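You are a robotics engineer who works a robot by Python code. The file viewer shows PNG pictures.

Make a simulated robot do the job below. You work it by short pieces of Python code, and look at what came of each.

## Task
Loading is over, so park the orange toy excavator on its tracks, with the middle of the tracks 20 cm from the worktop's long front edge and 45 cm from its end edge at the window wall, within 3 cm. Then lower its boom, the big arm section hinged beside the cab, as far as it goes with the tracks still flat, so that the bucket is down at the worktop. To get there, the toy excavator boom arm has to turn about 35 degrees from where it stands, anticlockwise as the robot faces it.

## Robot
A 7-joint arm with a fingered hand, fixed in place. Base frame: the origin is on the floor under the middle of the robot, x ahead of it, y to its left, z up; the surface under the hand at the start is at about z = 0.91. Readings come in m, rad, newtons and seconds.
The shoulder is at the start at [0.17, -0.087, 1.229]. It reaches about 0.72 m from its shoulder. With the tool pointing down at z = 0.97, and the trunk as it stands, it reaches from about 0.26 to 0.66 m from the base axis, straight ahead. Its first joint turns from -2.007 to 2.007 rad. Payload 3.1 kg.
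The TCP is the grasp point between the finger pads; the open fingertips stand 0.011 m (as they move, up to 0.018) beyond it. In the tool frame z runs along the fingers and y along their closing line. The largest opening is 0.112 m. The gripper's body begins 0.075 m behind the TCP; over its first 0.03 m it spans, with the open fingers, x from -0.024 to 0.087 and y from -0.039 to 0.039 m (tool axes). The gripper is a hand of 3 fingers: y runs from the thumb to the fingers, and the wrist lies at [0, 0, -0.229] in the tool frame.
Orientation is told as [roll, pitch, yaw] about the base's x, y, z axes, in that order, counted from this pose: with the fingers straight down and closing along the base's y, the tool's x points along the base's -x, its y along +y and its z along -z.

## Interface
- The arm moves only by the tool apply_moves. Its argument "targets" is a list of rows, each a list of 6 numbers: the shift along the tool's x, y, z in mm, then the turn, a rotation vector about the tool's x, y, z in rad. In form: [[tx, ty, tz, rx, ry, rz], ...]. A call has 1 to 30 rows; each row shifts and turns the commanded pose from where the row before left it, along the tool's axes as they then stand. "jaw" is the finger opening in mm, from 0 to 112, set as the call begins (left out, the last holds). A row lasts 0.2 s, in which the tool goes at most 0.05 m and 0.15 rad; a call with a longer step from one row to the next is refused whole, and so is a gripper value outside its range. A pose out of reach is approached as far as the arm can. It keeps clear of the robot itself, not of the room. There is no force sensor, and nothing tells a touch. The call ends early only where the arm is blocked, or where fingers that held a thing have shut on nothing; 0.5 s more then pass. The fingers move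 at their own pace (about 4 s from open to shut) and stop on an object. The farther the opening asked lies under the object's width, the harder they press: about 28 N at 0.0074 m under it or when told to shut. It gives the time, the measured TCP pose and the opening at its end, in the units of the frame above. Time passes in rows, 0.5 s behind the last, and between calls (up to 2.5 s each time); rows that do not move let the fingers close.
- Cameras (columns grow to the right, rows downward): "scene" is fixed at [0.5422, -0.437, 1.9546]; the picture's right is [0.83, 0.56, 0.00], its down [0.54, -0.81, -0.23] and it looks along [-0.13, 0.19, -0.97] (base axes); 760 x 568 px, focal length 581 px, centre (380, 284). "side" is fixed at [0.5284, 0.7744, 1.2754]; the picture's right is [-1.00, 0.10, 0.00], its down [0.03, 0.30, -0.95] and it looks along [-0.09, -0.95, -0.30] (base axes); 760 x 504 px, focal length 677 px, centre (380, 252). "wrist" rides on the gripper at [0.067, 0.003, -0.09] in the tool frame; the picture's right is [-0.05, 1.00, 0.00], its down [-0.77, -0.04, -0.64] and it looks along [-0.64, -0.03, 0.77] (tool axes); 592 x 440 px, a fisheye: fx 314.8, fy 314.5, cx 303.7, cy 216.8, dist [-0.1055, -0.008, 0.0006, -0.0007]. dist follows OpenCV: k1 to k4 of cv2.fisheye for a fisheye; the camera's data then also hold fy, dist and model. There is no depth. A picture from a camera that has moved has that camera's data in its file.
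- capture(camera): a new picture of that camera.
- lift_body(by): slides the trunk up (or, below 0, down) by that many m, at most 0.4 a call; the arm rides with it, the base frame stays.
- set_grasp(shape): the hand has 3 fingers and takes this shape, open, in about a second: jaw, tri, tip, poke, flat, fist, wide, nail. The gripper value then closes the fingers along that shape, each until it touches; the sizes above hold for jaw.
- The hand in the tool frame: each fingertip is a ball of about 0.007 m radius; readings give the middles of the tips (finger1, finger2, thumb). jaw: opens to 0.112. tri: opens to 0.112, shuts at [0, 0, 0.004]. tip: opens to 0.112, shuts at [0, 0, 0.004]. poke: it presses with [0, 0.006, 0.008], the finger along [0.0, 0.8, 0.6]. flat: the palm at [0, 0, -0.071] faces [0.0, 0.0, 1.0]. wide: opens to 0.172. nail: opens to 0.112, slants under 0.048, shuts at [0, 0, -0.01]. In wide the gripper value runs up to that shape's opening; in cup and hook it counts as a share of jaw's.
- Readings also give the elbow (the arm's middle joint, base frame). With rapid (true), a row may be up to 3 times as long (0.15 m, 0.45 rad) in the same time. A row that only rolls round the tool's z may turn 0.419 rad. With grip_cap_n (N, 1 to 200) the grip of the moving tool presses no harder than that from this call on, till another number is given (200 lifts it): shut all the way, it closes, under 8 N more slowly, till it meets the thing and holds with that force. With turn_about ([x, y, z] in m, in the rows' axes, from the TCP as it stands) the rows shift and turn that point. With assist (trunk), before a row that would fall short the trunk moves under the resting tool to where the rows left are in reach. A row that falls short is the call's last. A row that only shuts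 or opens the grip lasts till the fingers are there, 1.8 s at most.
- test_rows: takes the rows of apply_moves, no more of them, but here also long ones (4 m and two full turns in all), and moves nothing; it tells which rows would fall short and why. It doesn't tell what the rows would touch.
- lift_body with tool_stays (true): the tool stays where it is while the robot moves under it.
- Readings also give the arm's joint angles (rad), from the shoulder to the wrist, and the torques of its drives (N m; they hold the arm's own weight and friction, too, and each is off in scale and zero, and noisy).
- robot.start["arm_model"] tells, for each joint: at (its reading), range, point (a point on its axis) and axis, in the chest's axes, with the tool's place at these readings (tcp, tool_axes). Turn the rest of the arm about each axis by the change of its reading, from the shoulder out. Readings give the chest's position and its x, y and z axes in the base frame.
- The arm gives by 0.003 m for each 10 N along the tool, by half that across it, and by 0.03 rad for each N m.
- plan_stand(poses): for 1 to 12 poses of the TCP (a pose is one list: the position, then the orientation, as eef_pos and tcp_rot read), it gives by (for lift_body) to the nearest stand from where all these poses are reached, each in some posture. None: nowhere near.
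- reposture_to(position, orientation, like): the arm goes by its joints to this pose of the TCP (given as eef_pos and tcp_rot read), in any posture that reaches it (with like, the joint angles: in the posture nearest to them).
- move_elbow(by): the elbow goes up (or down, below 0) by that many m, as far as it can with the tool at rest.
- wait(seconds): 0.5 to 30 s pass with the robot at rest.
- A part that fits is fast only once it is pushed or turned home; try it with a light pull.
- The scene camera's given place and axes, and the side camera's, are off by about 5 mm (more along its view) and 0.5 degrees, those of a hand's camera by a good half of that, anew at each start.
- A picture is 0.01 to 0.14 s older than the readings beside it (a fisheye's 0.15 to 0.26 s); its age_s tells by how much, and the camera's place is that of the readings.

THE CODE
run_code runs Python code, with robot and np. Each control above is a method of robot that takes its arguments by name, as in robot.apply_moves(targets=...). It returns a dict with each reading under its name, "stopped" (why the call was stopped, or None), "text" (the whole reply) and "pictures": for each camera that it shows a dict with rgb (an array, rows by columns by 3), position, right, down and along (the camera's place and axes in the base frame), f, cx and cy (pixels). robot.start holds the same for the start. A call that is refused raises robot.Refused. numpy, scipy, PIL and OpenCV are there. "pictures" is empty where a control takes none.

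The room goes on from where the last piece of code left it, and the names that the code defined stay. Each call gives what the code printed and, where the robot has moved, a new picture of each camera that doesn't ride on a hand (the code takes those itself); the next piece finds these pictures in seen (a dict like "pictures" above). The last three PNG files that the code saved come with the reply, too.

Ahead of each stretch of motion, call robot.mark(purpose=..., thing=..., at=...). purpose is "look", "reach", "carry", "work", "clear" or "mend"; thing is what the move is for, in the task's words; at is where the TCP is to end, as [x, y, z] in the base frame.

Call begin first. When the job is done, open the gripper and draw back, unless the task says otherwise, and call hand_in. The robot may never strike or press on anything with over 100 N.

Request:
begin()

```text
The code runs in /workdir/runs/start0.
t: 0.0
eef_pos: [0.4023, 0.0411, 1.1712]
tcp_rot: [0.001, 0.0, -0.001]
opening: 0.1119
shape: jaw
fingertips: [[0.0101, 0.0614, 0.0047], [-0.0103, 0.0621, 0.0053], [0.0, -0.0626, 0.0042]]
joint angles: [0.667, -1.171, 0.065, 2.011, 0.0, 1.065, -1.066]
joint torques: [0.11, -0.02, -4.37, -2.8, -0.02, -0.02, 0.03]
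elbow: [0.2108, -0.0624, 1.4819]
trunk travel left (down, up): [-0.826, 0.164]
chest position: [0.0014, 0.0014, 1.2481]
chest axes: [[1.0, -0.0002, -0.001], [0.0002, 1.0, -0.0006], [0.001, 0.0006, 1.0]]
at 0 s; pictures: scene, side
```

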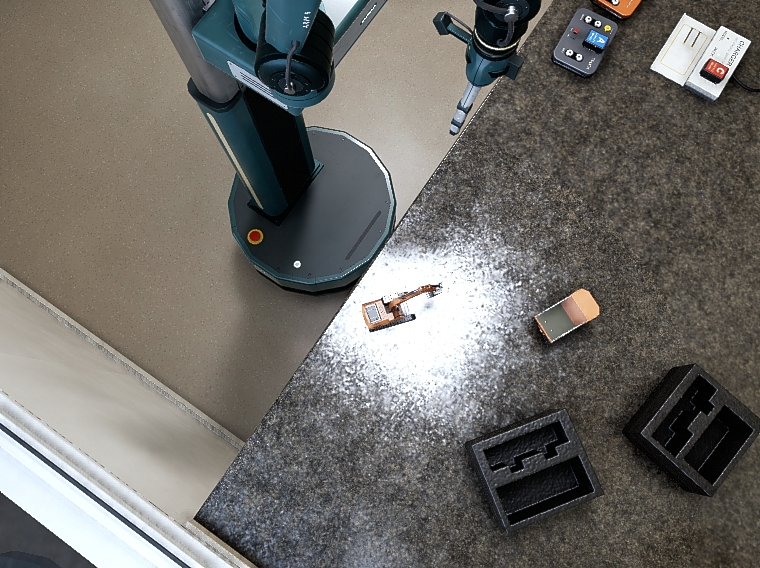

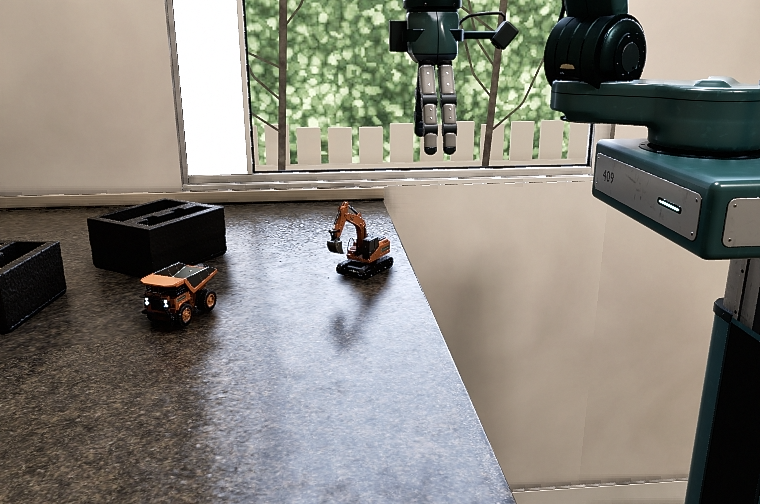

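```python
from PIL import Image
import cv2
print(robot.start.keys())
print(robot.start['text'])
print(robot.start['arm_model'])
P=robot.start['pictures']
for k,v in P.items():
    print(k,{a:b for a,b in v.items() if a!='rgb'})
def crop(p,box,s,name):
    im=Image.fromarray(p['rgb'] if isinstance(p,dict) else p).crop(box)
    im=im.resize((im.width*s,im.height*s),Image.BICUBIC); im.save(name)
crop(P['scene'],(345,265,465,350),9,'a.png')
crop(P['side'],(310,190,410,290),10,'b.png')
w=robot.capture(camera='wrist')
print(w.keys())
W0=w['pictures']['wrist']
print({a:b for a,b in W0.items() if a!='rgb'})
crop(W0,(0,0,592,440),2,'c.png')
```

```text
dict_keys(['stopped', 'text', 't', 'eef_pos', 'tcp_rot', 'opening', 'shape', 'fingertips', 'joint angles', 'joint torques', 'elbow', 'trunk travel left (down, up)', 'chest position', 'chest axes', 'pictures', 'arm_model'])
t: 0.0
eef_pos: [0.4023, 0.0411, 1.1712]
tcp_rot: [0.001, 0.0, -0.001]
opening: 0.1119
shape: jaw
fingertips: [[0.0101, 0.0614, 0.0047], [-0.0103, 0.0621, 0.0053], [0.0, -0.0626, 0.0042]]
joint angles: [0.667, -1.171, 0.065, 2.011, 0.0, 1.065, -1.066]
joint torques: [0.11, -0.02, -4.37, -2.8, -0.02, -0.02, 0.03]
elbow: [0.2108, -0.0624, 1.4819]
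trunk travel left (down, up): [-0.826, 0.164]
chest position: [0.0014, 0.0014, 1.2481]
chest axes: [[1.0, -0.0002, -0.001], [0.0002, 1.0, -0.0006], [0.001, 0.0006, 1.0]]
{'at': [0.66689, -1.17112, 0.06528, 2.01097, 0.0, 1.06517, -1.06622], 'range': [[-1.95477, 1.95477], [-2.35619, 2.35619], [-0.31416, 2.70526], [0.03491, 2.56563], [-2.86234, 2.86234], [-2.00713, 2.00713], [-3.00197, 3.00197]], 'point': [[0.0588, -0.0006, -0.0998], [0.1688, -0.0873, -0.0198], [0.1688, -0.0873, 0.0002], [0.2112, -0.0639, 0.2331], [0.281, -0.0253, 0.2272], [0.3995, 0.04, 0.1526], [0.3995, 0.0401, 0.0826]], 'axis': [[0.001, 0.0006, -1.0], [0.001, 0.0006, -1.0], [-0.4832, 0.8755, 0.0], [-0.4832, 0.8755, 0.0], [0.7665, 0.423, -0.4833], [-0.4832, 0.8755, 0.0], [0.0011, 0.0006, -1.0]], 'slides': [False, False, False, False, False, False, False], 'tcp': [0.3997, 0.0401, -0.0762], 'tool_axes': [[-1.0, 0.0003, -0.0011], [0.0003, 1.0, 0.0006], [0.0011, 0.0006, -1.0]]}
scene {'position': array([ 0.5422, -0.437 ,  1.9546]), 'right': array([0.8312, 0.556 , 0.    ]), 'down': array([ 0.541 , -0.8087, -0.2308]), 'along': array([-0.1283,  0.1919, -0.973 ]), 'f': 580.8, 'cx': 380.0, 'cy': 284.0, 'age_s': 0.1}
wrist {'position': array([0.335 , 0.0452, 1.262 ]), 'right': array([4.840e-02, 9.988e-01, 2.000e-04]), 'down': array([ 0.7714, -0.0375,  0.6353]), 'along': array([ 0.6345, -0.0306, -0.7724]), 'f': 314.8, 'cx': 303.7, 'cy': 216.8, 'fy': 314.5, 'dist': array([-0.1055, -0.008 ,  0.0006, -0.0007]), 'model': 'fisheye', 'age_s': 0.175}
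side {'position': array([0.5284, 0.7744, 1.2754]), 'right': array([-0.9953,  0.0968,  0.    ]), 'down': array([ 0.0294,  0.3025, -0.9527]), 'along': array([-0.0922, -0.9482, -0.3039]), 'f': 676.7, 'cx': 380.0, 'cy': 252.0, 'age_s': 0.106}
dict_keys(['stopped', 'text', 'taken', 'pictures'])
{'position': array([0.335 , 0.0452, 1.262 ]), 'right': array([4.840e-02, 9.988e-01, 2.000e-04]), 'down': array([ 0.7714, -0.0375,  0.6353]), 'along': array([ 0.6345, -0.0306, -0.7724]), 'f': 314.8, 'cx': 303.7, 'cy': 216.8, 'fy': 314.5, 'dist': array([-0.1055, -0.008 ,  0.0006, -0.0007]), 'model': 'fisheye', 'age_s': 0.175}
at 0 s; pictures: a.png, b.png, c.png
```

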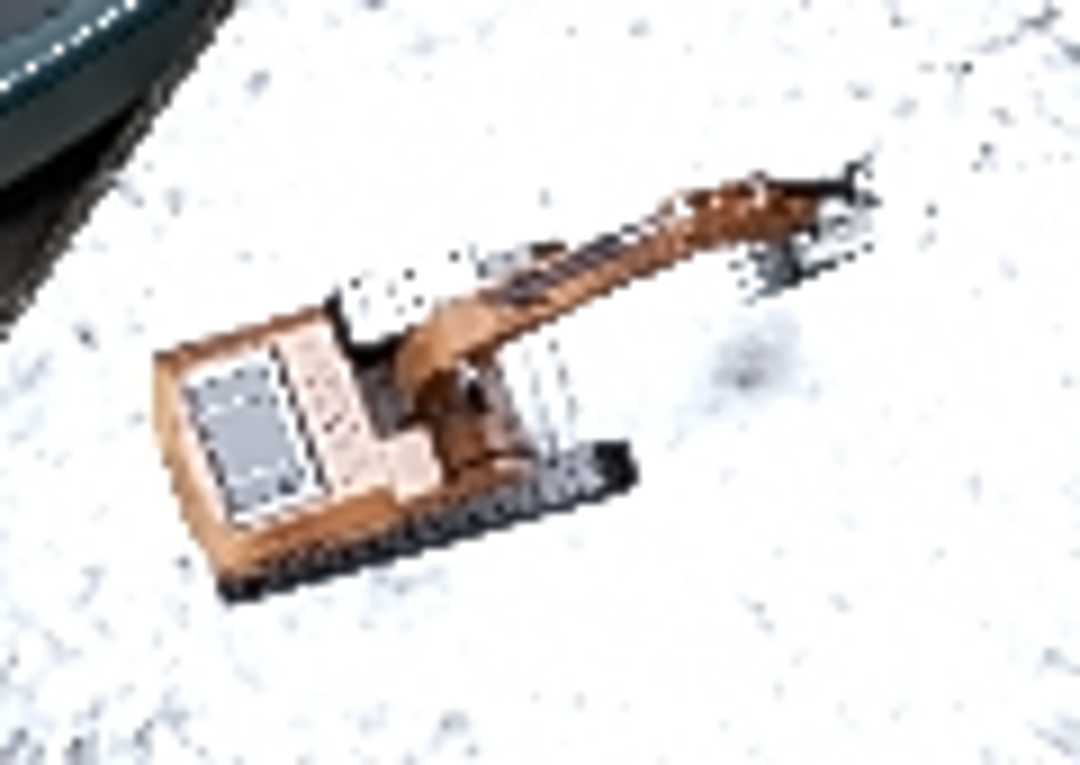

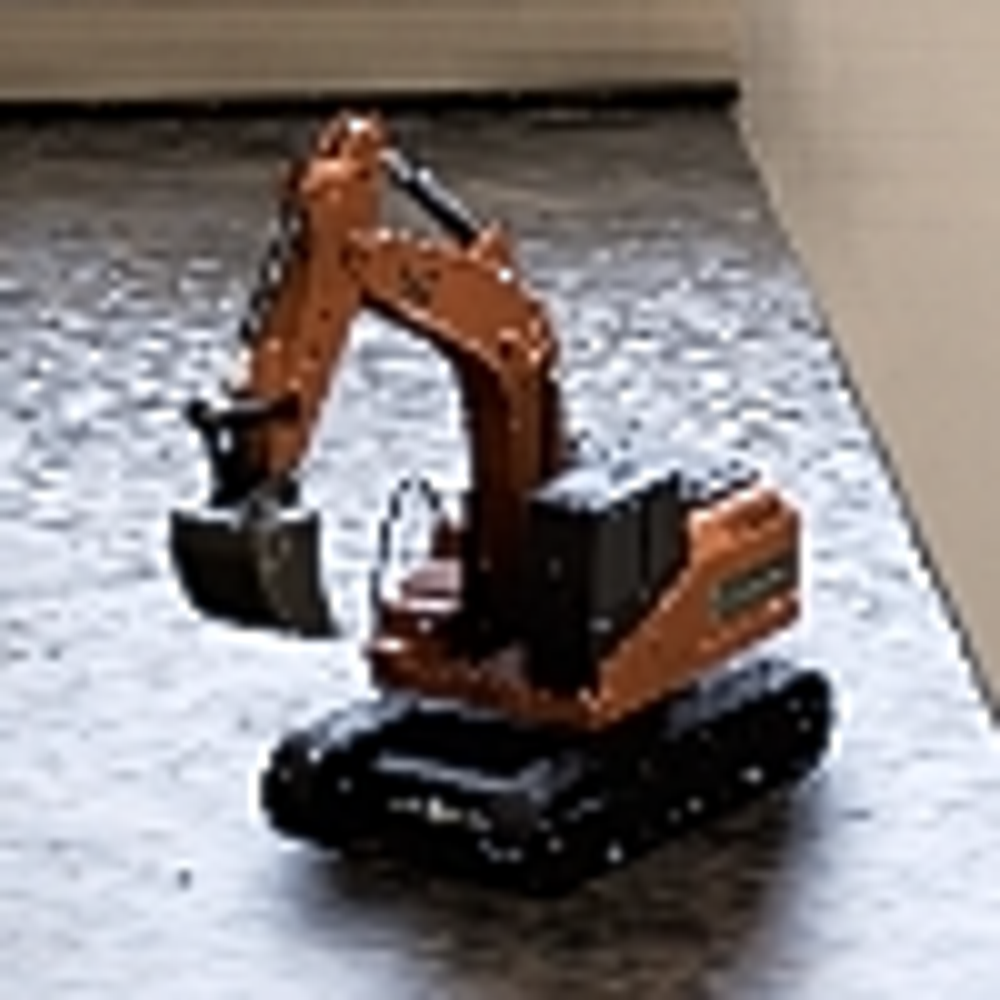

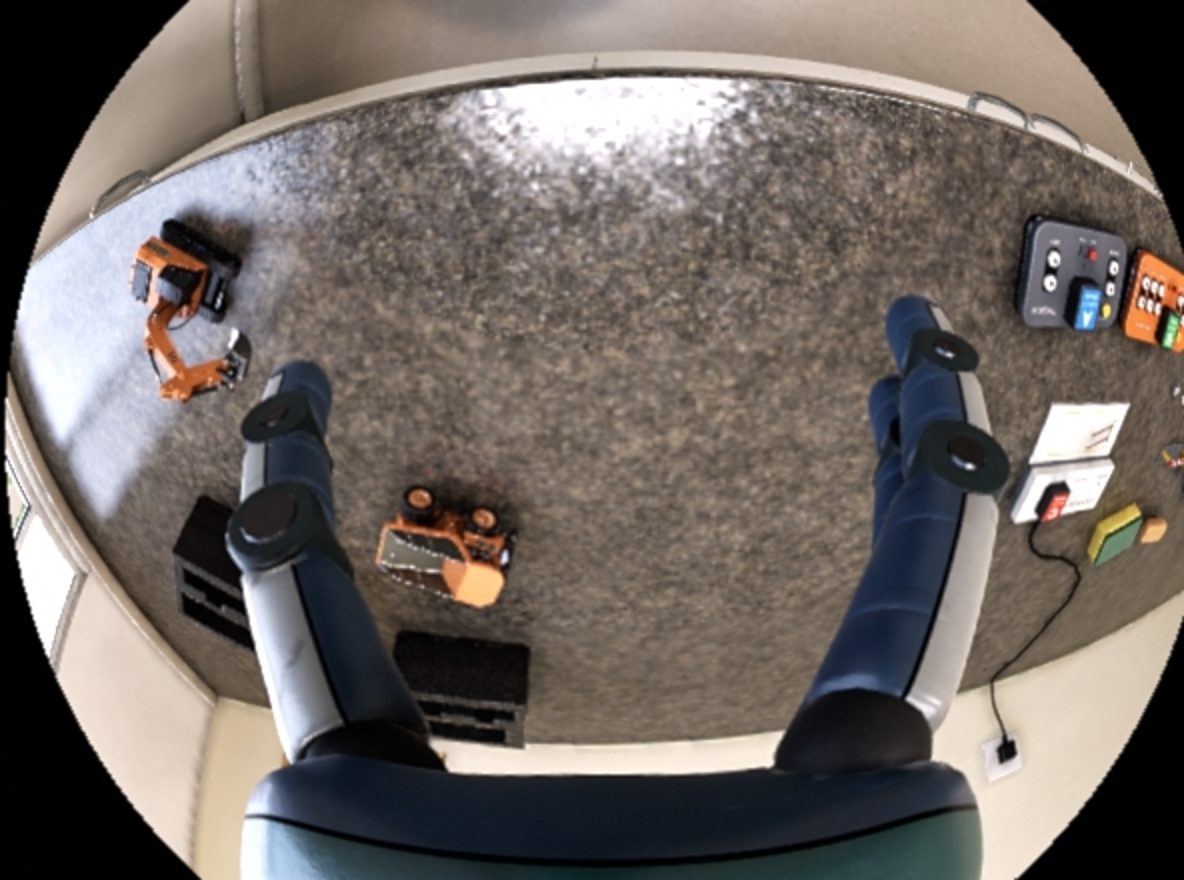

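```python
crop(P['scene'],(540,0,760,115),6,'a.png')
crop(W0,(492,90,592,300),6,'b.png')
crop(W0,(50,95,140,210),9,'c.png')
```

```text
at 0 s; pictures: a.png, b.png, c.png
```

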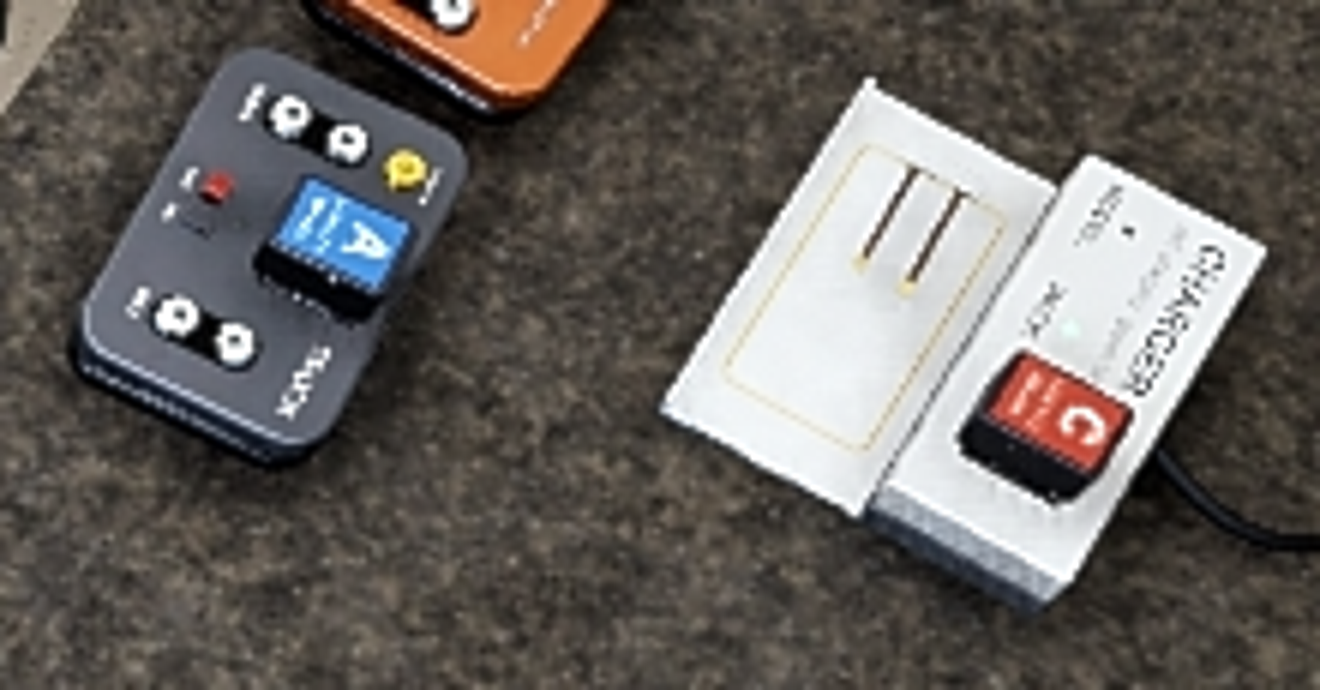

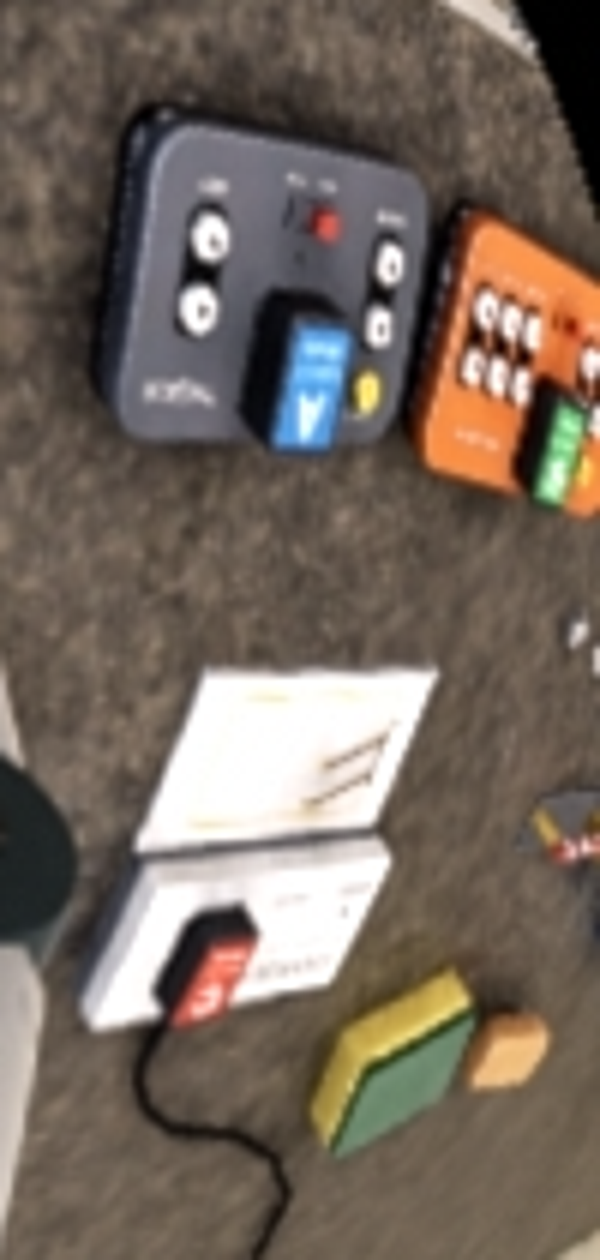

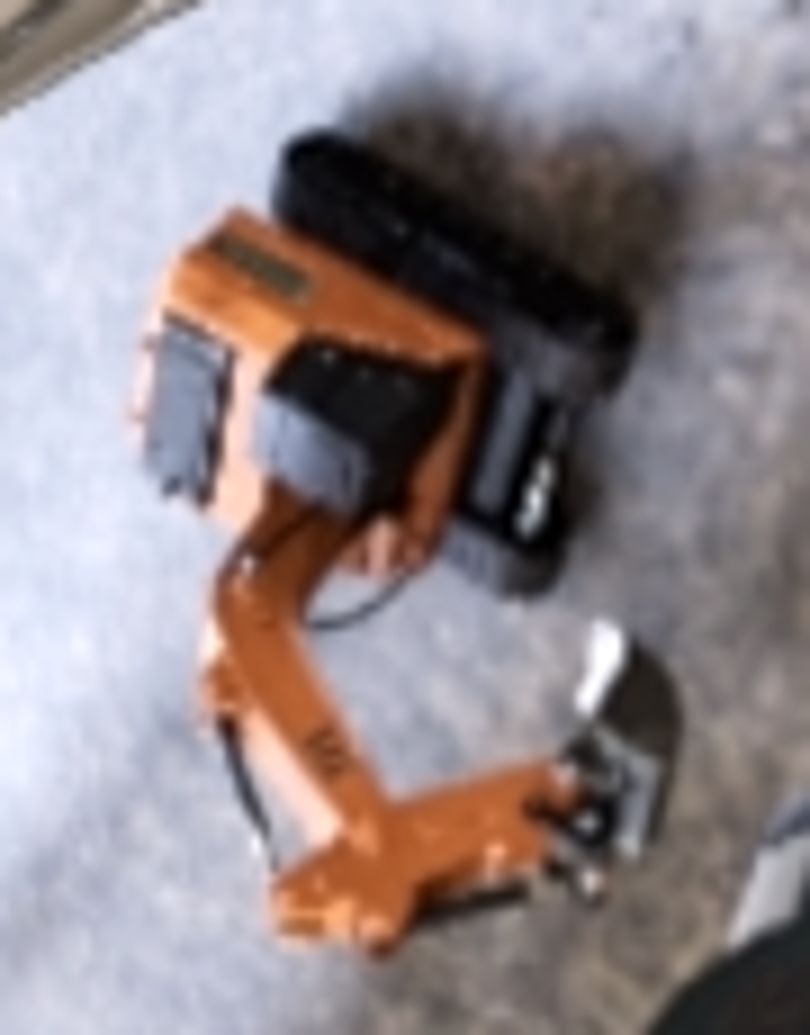

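```python
from scipy.spatial.transform import Rotation as Rot
from scipy.optimize import least_squares
np.set_printoptions(precision=4,suppress=True)
def ray(c,u,v):
    if c.get('model')=='fisheye':
        K=np.array([[c['f'],0,c['cx']],[0,c['fy'],c['cy']],[0,0,1]])
        xd=(u-c['cx'])/c['f']; yd=(v-c['cy'])/c['fy']; td=np.hypot(xd,yd); k=c['dist']; t=td
        for i in range(30):
            f=t*(1+k[0]*t**2+k[1]*t**4+k[2]*t**6+k[3]*t**8)-td
            df=1+3*k[0]*t**2+5*k[1]*t**4+7*k[2]*t**6+9*k[3]*t**8
            t-=f/df
        s=np.sin(t)/max(td,1e-9)
        d=c['right']*xd*s+c['down']*yd*s+c['along']*np.cos(t)
    else:
        d=c['right']*(u-c['cx'])/c['f']+c['down']*(v-c['cy'])/c['f']+c['along']
    return np.array(c['position']),d/np.linalg.norm(d)
def proj(c,p):
    p=np.asarray(p,float); q=p-c['position']
    x=q@c['right'];y=q@c['down'];z=q@c['along']
    if c.get('model')=='fisheye':
        r=np.hypot(x,y);t=np.arctan2(r,z);k=c['dist']
        td=t*(1+k[0]*t**2+k[1]*t**4+k[2]*t**6+k[3]*t**8)
        return np.stack([c['cx']+c['f']*td*x/np.maximum(r,1e-12),c['cy']+c['fy']*td*y/np.maximum(r,1e-12)],-1)
    return np.stack([c['cx']+c['f']*x/z,c['cy']+c['f']*y/z],-1)
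def onz(c,u,v,z):
    o,d=ray(c,u,v); return o+d*(z-o[2])/d[2]
def tri(obs):
    A=np.zeros((3,3));b=np.zeros(3);R=[]
    for c,u,v in obs:
        o,d=ray(c,u,v);M=np.eye(3)-np.outer(d,d);A+=M;b+=M@o;R.append((o,M))
    p=np.linalg.solve(A,b)
    return p,[round(float(np.linalg.norm(M@(p-o))),4) for o,M in R]
def avg(cam,n=8):
    ims=[robot.capture(camera=cam)['pictures'][cam] for i in range(n)]
    c=dict(ims[-1]); c['rgb']=np.mean([i['rgb'].astype(float) for i in ims],0).round().astype(np.uint8); return c
S0=avg('scene');D0=avg('side');W0=avg('wrist')
for uv in [(195,519),(255,567),(553,0),(400,220),(300,365)]:
    print(uv,onz(S0,*uv,0.91))
for uv in [(383.5,200),(515,502),(450,353),(0,209),(200,204)]:
    print(uv,onz(D0,*uv,0.91))
print(tri([(S0,195,519),(D0,383.5,200)]))
crop(S0,(160,440,300,568),7,'a.png')
crop(D0,(300,160,440,240),8,'b.png')
crop(S0,(345,265,465,350),9,'c.png')
```

```text
(195, 519) [ 0.3716 -0.743   0.91  ]
(255, 567) [ 0.5003 -0.7467  0.91  ]
(553, 0) [0.3658 0.4774 0.91  ]
(400, 220) [ 0.3666 -0.1061  0.91  ]
(300, 365) [ 0.3683 -0.4344  0.91  ]
(383.5, 200) [ 0.3706 -0.7635  0.91  ]
(515, 502) [0.3725 0.3192 0.91  ]
(450, 353) [0.3721 0.0429 0.91  ]
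(0, 209) [ 1.2263 -0.7598  0.91  ]
(200, 204) [ 0.792  -0.7647  0.91  ]
(array([ 0.3727, -0.7415,  0.9153]), [0.0002, 0.0002])
at 0 s; pictures: a.png, b.png, c.png
```

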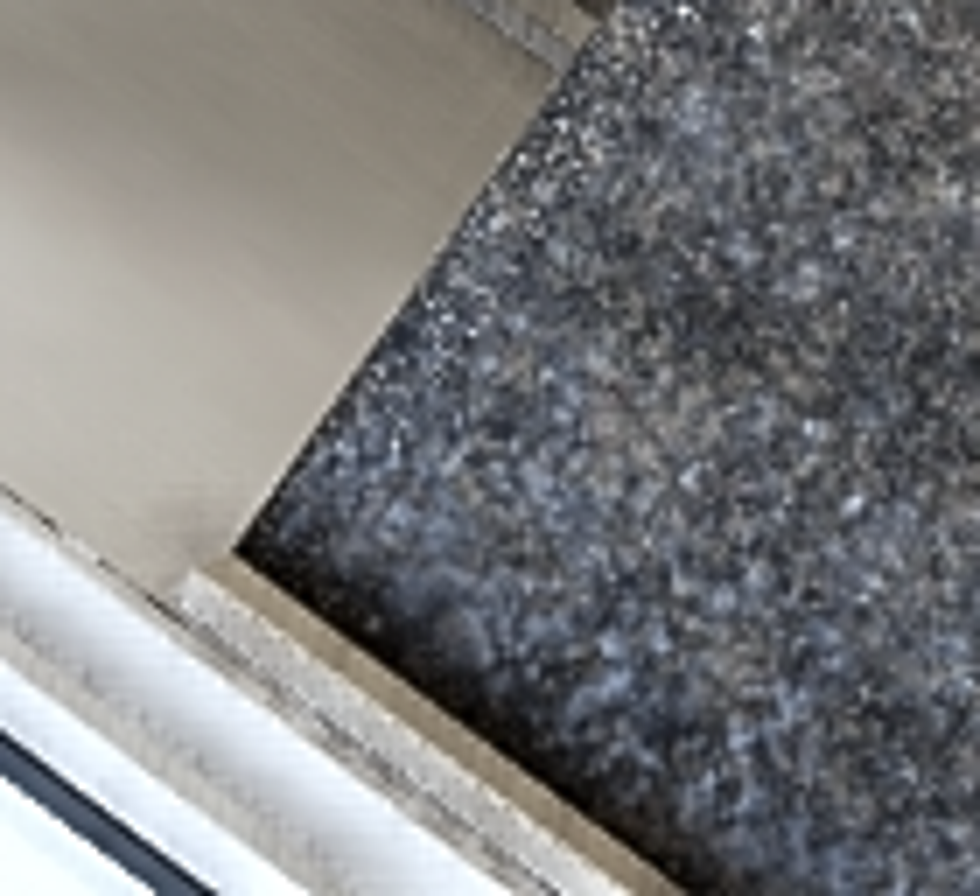

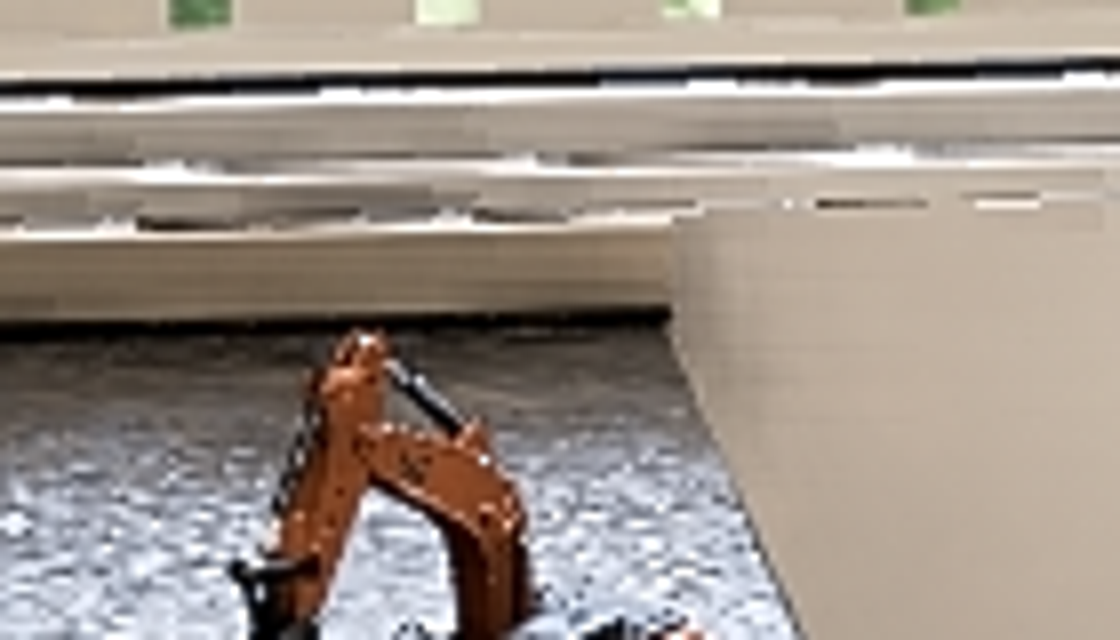

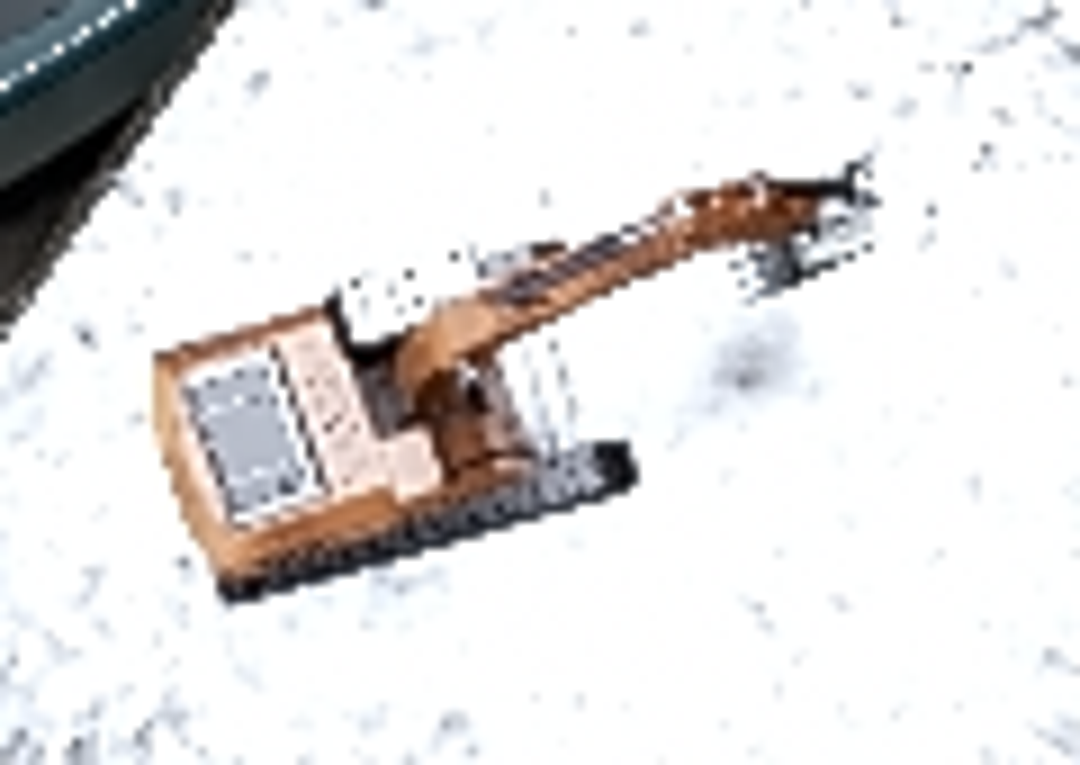

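```python
def s_(X,Y): return (S0,345+X/9,265+Y/9)
def d_(X,Y): return (D0,310+X/10,190+Y/10)
def w_(X,Y): return (W0,50+X/9,95+Y/9)
feat={
'stick top':[s_(690,200),d_(355,120),w_(280,900)],
'link end':[s_(860,185),d_(215,410),w_(595,885)],
'cab front-left top':[s_(455,245),d_(585,510),w_(350,450)],
'deck front-left':[d_(595,715),w_(485,350)],
'rear-left top':[s_(165,360),d_(790,510),w_(185,260)],
'left track front':[s_(560,245),d_(535,835),w_(630,370)],
'right track front':[s_(635,465),d_(290,785),w_(535,590)],
'left track rear':[d_(830,700),w_(290,150)],
'cyl foot':[s_(500,295),d_(490,245),w_(215,690)],
}
for k,o in feat.items(): print(k,*tri(o))
for uv in [(225,603),(638,485)]: print(onz(*s_(*uv),0.92))
print('truck',[onz(S0,*uv,0.95) for uv in [(535,318),(550,343),(600,313),(582,289)]])
print('case1',[onz(S0,*uv,0.99) for uv in [(468,443),(565,408),(603,492),(507,531)]])
print('case2',[onz(S0,*uv,0.99) for uv in [(636,432),(695,363),(712,495)]])
print(tri([(S0,565,408),(D0,133,226)]),tri([(S0,470,445),(D0,224,206)]))
```

```text
stick top [ 0.4806 -0.2227  1.0346] [0.0005, 0.0038, 0.0035]
link end [ 0.5044 -0.1933  0.9988] [0.0017, 0.0025, 0.0016]
cab front-left top [ 0.4443 -0.2401  0.9682] [0.0016, 0.0036, 0.0022]
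deck front-left [ 0.4454 -0.2333  0.9362] [0.0019, 0.0019]
rear-left top [ 0.4078 -0.2866  0.9521] [0.0012, 0.003, 0.0025]
left track front [ 0.4574 -0.217   0.9219] [0.0022, 0.0014, 0.0026]
right track front [ 0.4935 -0.2485  0.9222] [0.0007, 0.0012, 0.0008]
left track rear [ 0.4029 -0.2803  0.9221] [0.0015, 0.0015]
cyl foot [ 0.4596 -0.2504  1.0076] [0.0008, 0.0029, 0.0025]
[ 0.4401 -0.3166  0.92  ]
[ 0.4956 -0.2507  0.92  ]
truck [array([ 0.6697, -0.1387,  0.95  ]), array([ 0.7135, -0.1623,  0.95  ]), array([ 0.7601, -0.0675,  0.95  ]), array([ 0.7127, -0.0472,  0.95  ])]
case1 [array([ 0.6779, -0.386 ,  0.99  ]), array([ 0.7799, -0.2517,  0.99  ]), array([ 0.8936, -0.3312,  0.99  ]), array([ 0.7975, -0.4644,  0.99  ])]
case2 [array([ 0.8936, -0.2211,  0.99  ]), array([ 0.9226, -0.0687,  0.99  ]), array([ 1.0381, -0.2399,  0.99  ])]
(array([ 0.7923, -0.2498,  0.9972]), [0.014, 0.014]) (array([ 0.6842, -0.3868,  0.9949]), [0.0027, 0.0027])
at 0 s; pictures: none, as the robot has not moved
```

```python
R0=np.diag([-1.,1,-1])
def Rof(rpy): return Rot.from_euler('xyz',rpy).as_matrix()@R0
def rpyof(R): return Rot.from_matrix(R@R0.T).as_euler('xyz')
def Rhp(h,lean=0,side=0):
    # heading h; lean>0: wrist toward the toy's front ; side>0: wrist toward the toy's left
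    return (Rot.from_euler('z',h,degrees=True)*Rot.from_euler('y',lean,degrees=True)*Rot.from_euler('x',-side,degrees=True)).as_matrix()@R0
def rows_from(p0,Ra,poses):
    rows=[];p=np.array(p0,float);R=Ra
    for q,Q in poses:
        rows.append([*(R.T@(np.array(q)-p)*1000),*Rot.from_matrix(R.T@Q).as_rotvec()]);p=np.array(q,float);R=Q
    return [[float(x) for x in r] for r in rows]
cur_p=np.array(robot.start['eef_pos']);cur_R=Rof(robot.start['tcp_rot'])
def hv(h): return np.array([np.cos(np.radians(h)),np.sin(np.radians(h)),0])
Z=np.array([0,0,1.])
c0=np.array([0.448,-0.266,0.91]);c1=np.array([0.57,-0.30,0.91])
poses=[(c0-0.015*hv(50)+0.15*Z,Rhp(50)),(c0-0.015*hv(50)+0.042*Z,Rhp(50)),(c0-0.015*hv(50)+0.07*Z,Rhp(50)),
(c1-0.015*hv(75)+0.07*Z,Rhp(75)),(c1-0.015*hv(75)+0.042*Z,Rhp(75)),(c1-0.015*hv(75)+0.10*Z,Rhp(75)),(c1+0.035*hv(75)+0.10*Z,Rhp(75)),(c1+0.065*hv(75)+0.07*Z,Rhp(75,35))]
print(robot.test_rows(targets=rows_from(cur_p,cur_R,poses))['text'])
print(robot.plan_stand(poses=[[*map(float,p),*map(float,rpyof(R))] for p,R in poses])['text'])
crop(D0,(370,0,540,170),6,'a.png')
crop(D0,(310,190,410,290),10,'b.png')
crop(W0,(50,95,140,210),9,'c.png')
```

```text
would fall short: row 4, 5, 6, 7, 8 (row 4: joint 7 at its end (1 is at the shoulder); short by 0.065 m and 0.209 rad; another posture of the arm reaches the last pose; with assist the robot looks for a place from which the rows are in reach)
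fingertips at the last pose, as now bent (base frame): [[0.523, -0.232, 0.983], [0.527, -0.216, 0.972], [0.646, -0.256, 0.978]]
by: 0.0
at 0 s; pictures: scene, side, a.png, b.png, c.png
```

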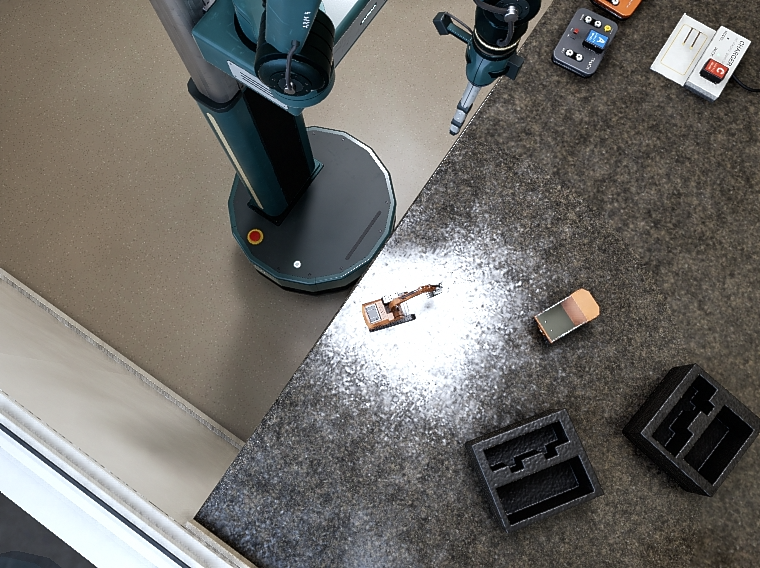

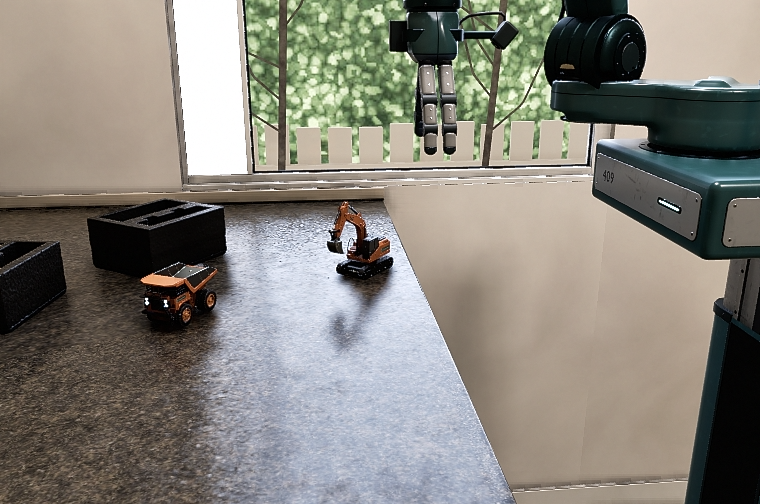

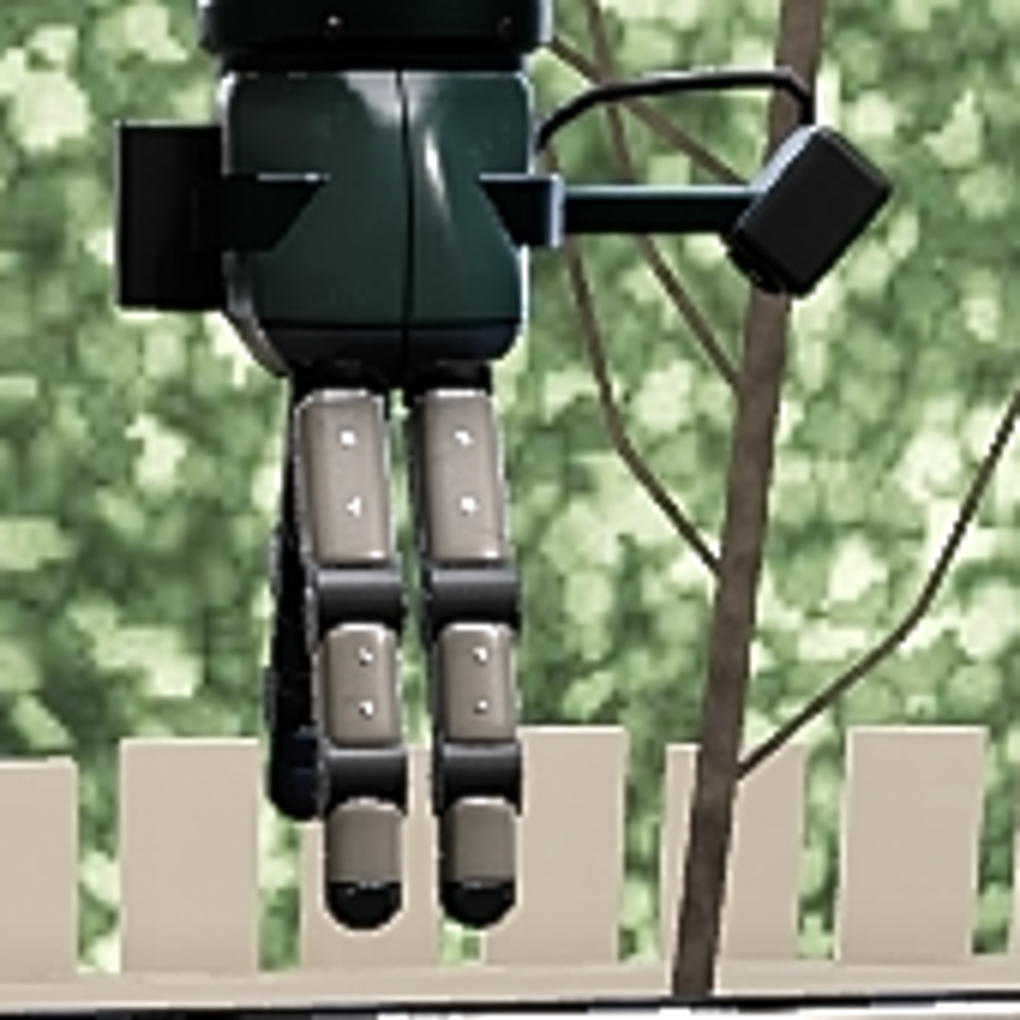

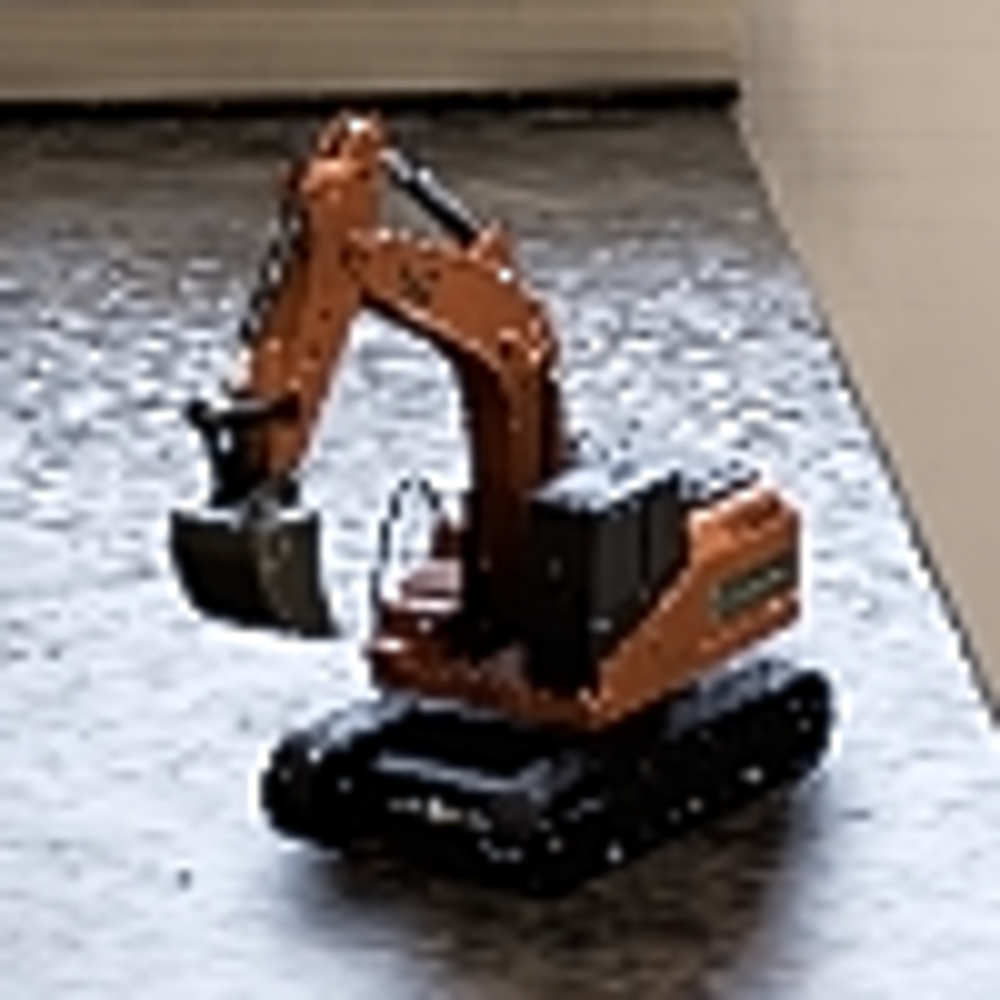

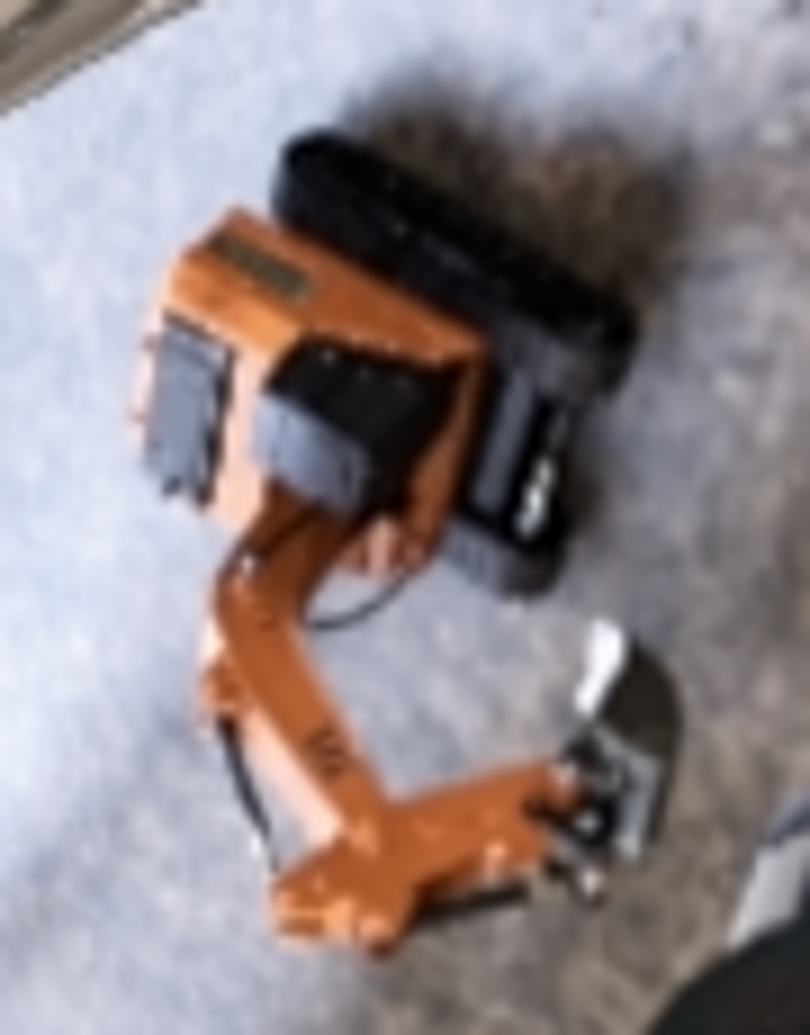

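```python
for h in (30,40,50):
  for gl in (0,-10):
    for side in (0,10):
        poses=[(c0-0.015*hv(50)+0.15*Z,Rhp(50,gl)),(c0-0.015*hv(50)+0.042*Z,Rhp(50,gl)),(c0-0.015*hv(50)+0.07*Z,Rhp(50,gl)),
        (c1-0.015*hv(h)+0.07*Z,Rhp(h,gl)),(c1-0.015*hv(h)+0.042*Z,Rhp(h,gl)),(c1-0.005*hv(h)+0.08*Z,Rhp(h,gl)),(c1+0.03*hv(h)+0.095*Z,Rhp(h,-28,side)),(c1+0.05*hv(h)+0.083*Z,Rhp(h,-10,side)),(c1+0.063*hv(h)+0.067*Z,Rhp(h,7,side))]
        print(h,gl,side,robot.test_rows(targets=rows_from(cur_p,cur_R,poses))['text'].split('\n')[0][:200])
AM=robot.start['arm_model']
def fk(q,chest=np.array(robot.start['chest position'])):
    R=np.eye(3);t=np.zeros(3);pts=[]
    for i in range(7):
        a=np.array(AM['axis'][i]);p=np.array(AM['point'][i]);Ri=Rot.from_rotvec(a/np.linalg.norm(a)*(q[i]-AM['at'][i])).as_matrix()
        pts.append(R@p+t+chest)
        t=R@(p-Ri@p)+t;R=R@Ri
    return R@np.array(AM['tcp'])+t+chest,R@np.array(AM['tool_axes']).T,pts
print(fk(AM['at'])[:2])
```

```text
30 0 0 would fall short: row 9 (row 9: the arm can't take that pose from this posture; short by 0.015 m and 0.209 rad; no clear posture reaches the last pose from here; it does with the tool turned by [-0.07
30 0 10 every row is in reach
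30 -10 0 would fall short: row 9 (row 9: the arm can't take that pose from this posture; short by 0.015 m and 0.209 rad; no clear posture reaches the last pose from here; it does with the tool turned by [-0.07
30 -10 10 every row is in reach
40 0 0 would fall short: row 9 (row 9: the arm can't take that pose from this posture; short by 0.011 m and 0.157 rad; no clear posture reaches the last pose from here; it does with the tool turned by [-0.19
40 0 10 every row is in reach
40 -10 0 would fall short: row 9 (row 9: the arm can't take that pose from this posture; short by 0.012 m and 0.157 rad; no clear posture reaches the last pose from here; it does with the tool turned by [-0.19
40 -10 10 every row is in reach
50 0 0 would fall short: row 7, 9 (row 7: joint 4, 7 at its end (1 is at the shoulder); short by 0.004 m and 0.052 rad; no clear posture reaches the last pose from here; it does with the tool turned by [-0.1
50 0 10 every row is in reach
50 -10 0 would fall short: row 7, 9 (row 7: joint 4, 7 at its end (1 is at the shoulder); short by 0.006 m and 0.052 rad; no clear posture reaches the last pose from here; it does with the tool turned by [-0.1
50 -10 10 every row is in reach
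(array([0.4011, 0.0415, 1.1719]), array([[-1.    ,  0.0003,  0.0011],
       [ 0.0003,  1.    ,  0.0006],
       [-0.0011,  0.0006, -1.    ]]))
at 0 s; pictures: scene, side
```

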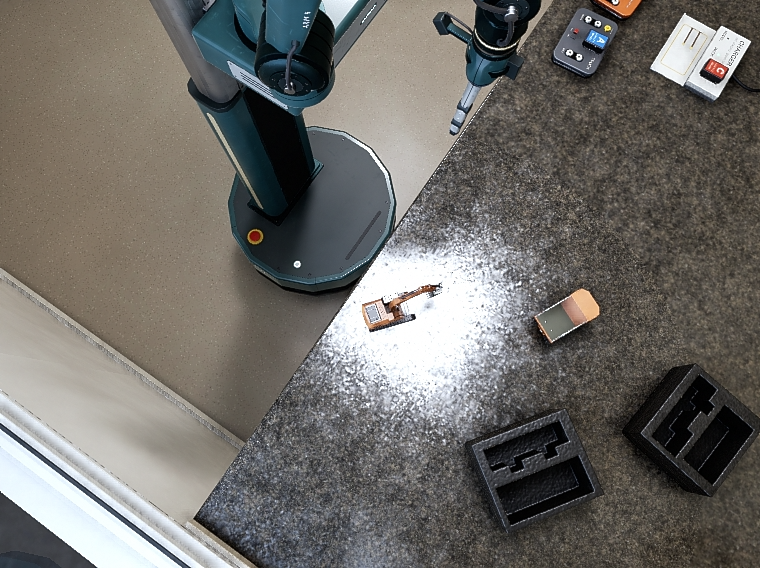

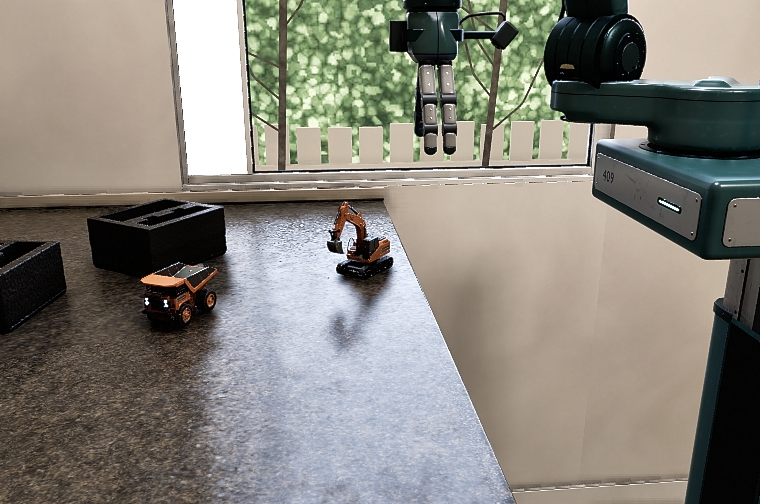

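```python
from scipy.spatial.transform import Slerp
from scipy.interpolate import PchipInterpolator
def path(wps,step=0.03,astep=0.10,ease=True,n=None):
    ps=np.array([cur_p]+[w[0] for w in wps]);Rs=Rot.from_matrix([cur_R]+[w[1] for w in wps])
    d=[max(np.linalg.norm(ps[i+1]-ps[i])/step,(Rs[i].inv()*Rs[i+1]).magnitude()/astep,1e-3) for i in range(len(wps))]
    s=np.r_[0,np.cumsum(d)]
    n=n or int(np.ceil(s[-1]*(1.25 if ease else 1)))
    u=np.arange(1,n+1)/n
    if ease: u=0.5*u+0.5*(3*u**2-2*u**3)
    t=np.clip(u*s[-1],0,s[-1])
    return list(zip(PchipInterpolator(s,ps)(t),Slerp(s,Rs)(t).as_matrix()))
def run(poses,**kw):
    global cur_p,cur_R,last
    last=robot.apply_moves(targets=rows_from(cur_p,cur_R,poses),**kw)
    cur_p,cur_R=np.array(poses[-1][0]),poses[-1][1]
    print(last['text']);print('stopped',last['stopped'],'err mm',(np.array(last['eef_pos'])-cur_p)*1000,'rot',Rot.from_matrix(Rof(last['tcp_rot'])@cur_R.T).as_rotvec())
    return last
mid=np.array([0.408,-0.135,1.085])
robot.mark(purpose='reach',thing='orange toy excavator',at=[0.438,-0.278,0.951])
run(path([(mid,Rhp(35,-6))]),jaw=84)
W1=avg('wrist',4)
crop(W1,(0,0,592,440),2,'a.png')
u,v=proj(W1,c0+0.02*hv(50)+0.06*Z).astype(int);print(u,v)
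B1=(u-90,v-100,u+90,v+100);crop(W1,B1,6,'b.png');print(B1)
```

```text
t: 2.3
eef_pos: [0.4086, -0.1355, 1.0856]
tcp_rot: [-0.001, -0.106, 0.614]
opening: 0.0816
shape: jaw
fingertips: [[0.0101, 0.049, 0.0041], [-0.0103, 0.0491, 0.0045], [0.0001, -0.0492, 0.0023]]
joint angles: [1.138, -1.058, 0.283, 2.162, 0.115, 0.62, -2.358]
joint torques: [-0.33, 0.33, -5.22, -2.61, -0.07, -0.03, 0.05]
elbow: [0.2143, -0.1353, 1.4679]
joints allow a turn about the tool's z of: [5.934, -0.698]
trunk travel left (down, up): [-0.826, 0.164]
chest position: [0.0015, -0.0, 1.2488]
chest axes: [[1.0, 0.0, -0.0007], [0.0, 1.0, 0.0005], [0.0007, -0.0005, 1.0]]
stopped None err mm [ 0.6 -0.5  0.6] rot [-0.0001 -0.0016  0.003 ]
131 83
(np.int64(41), np.int64(-17), np.int64(221), np.int64(183))
at 2 s; pictures: scene, side, a.png, b.png
```

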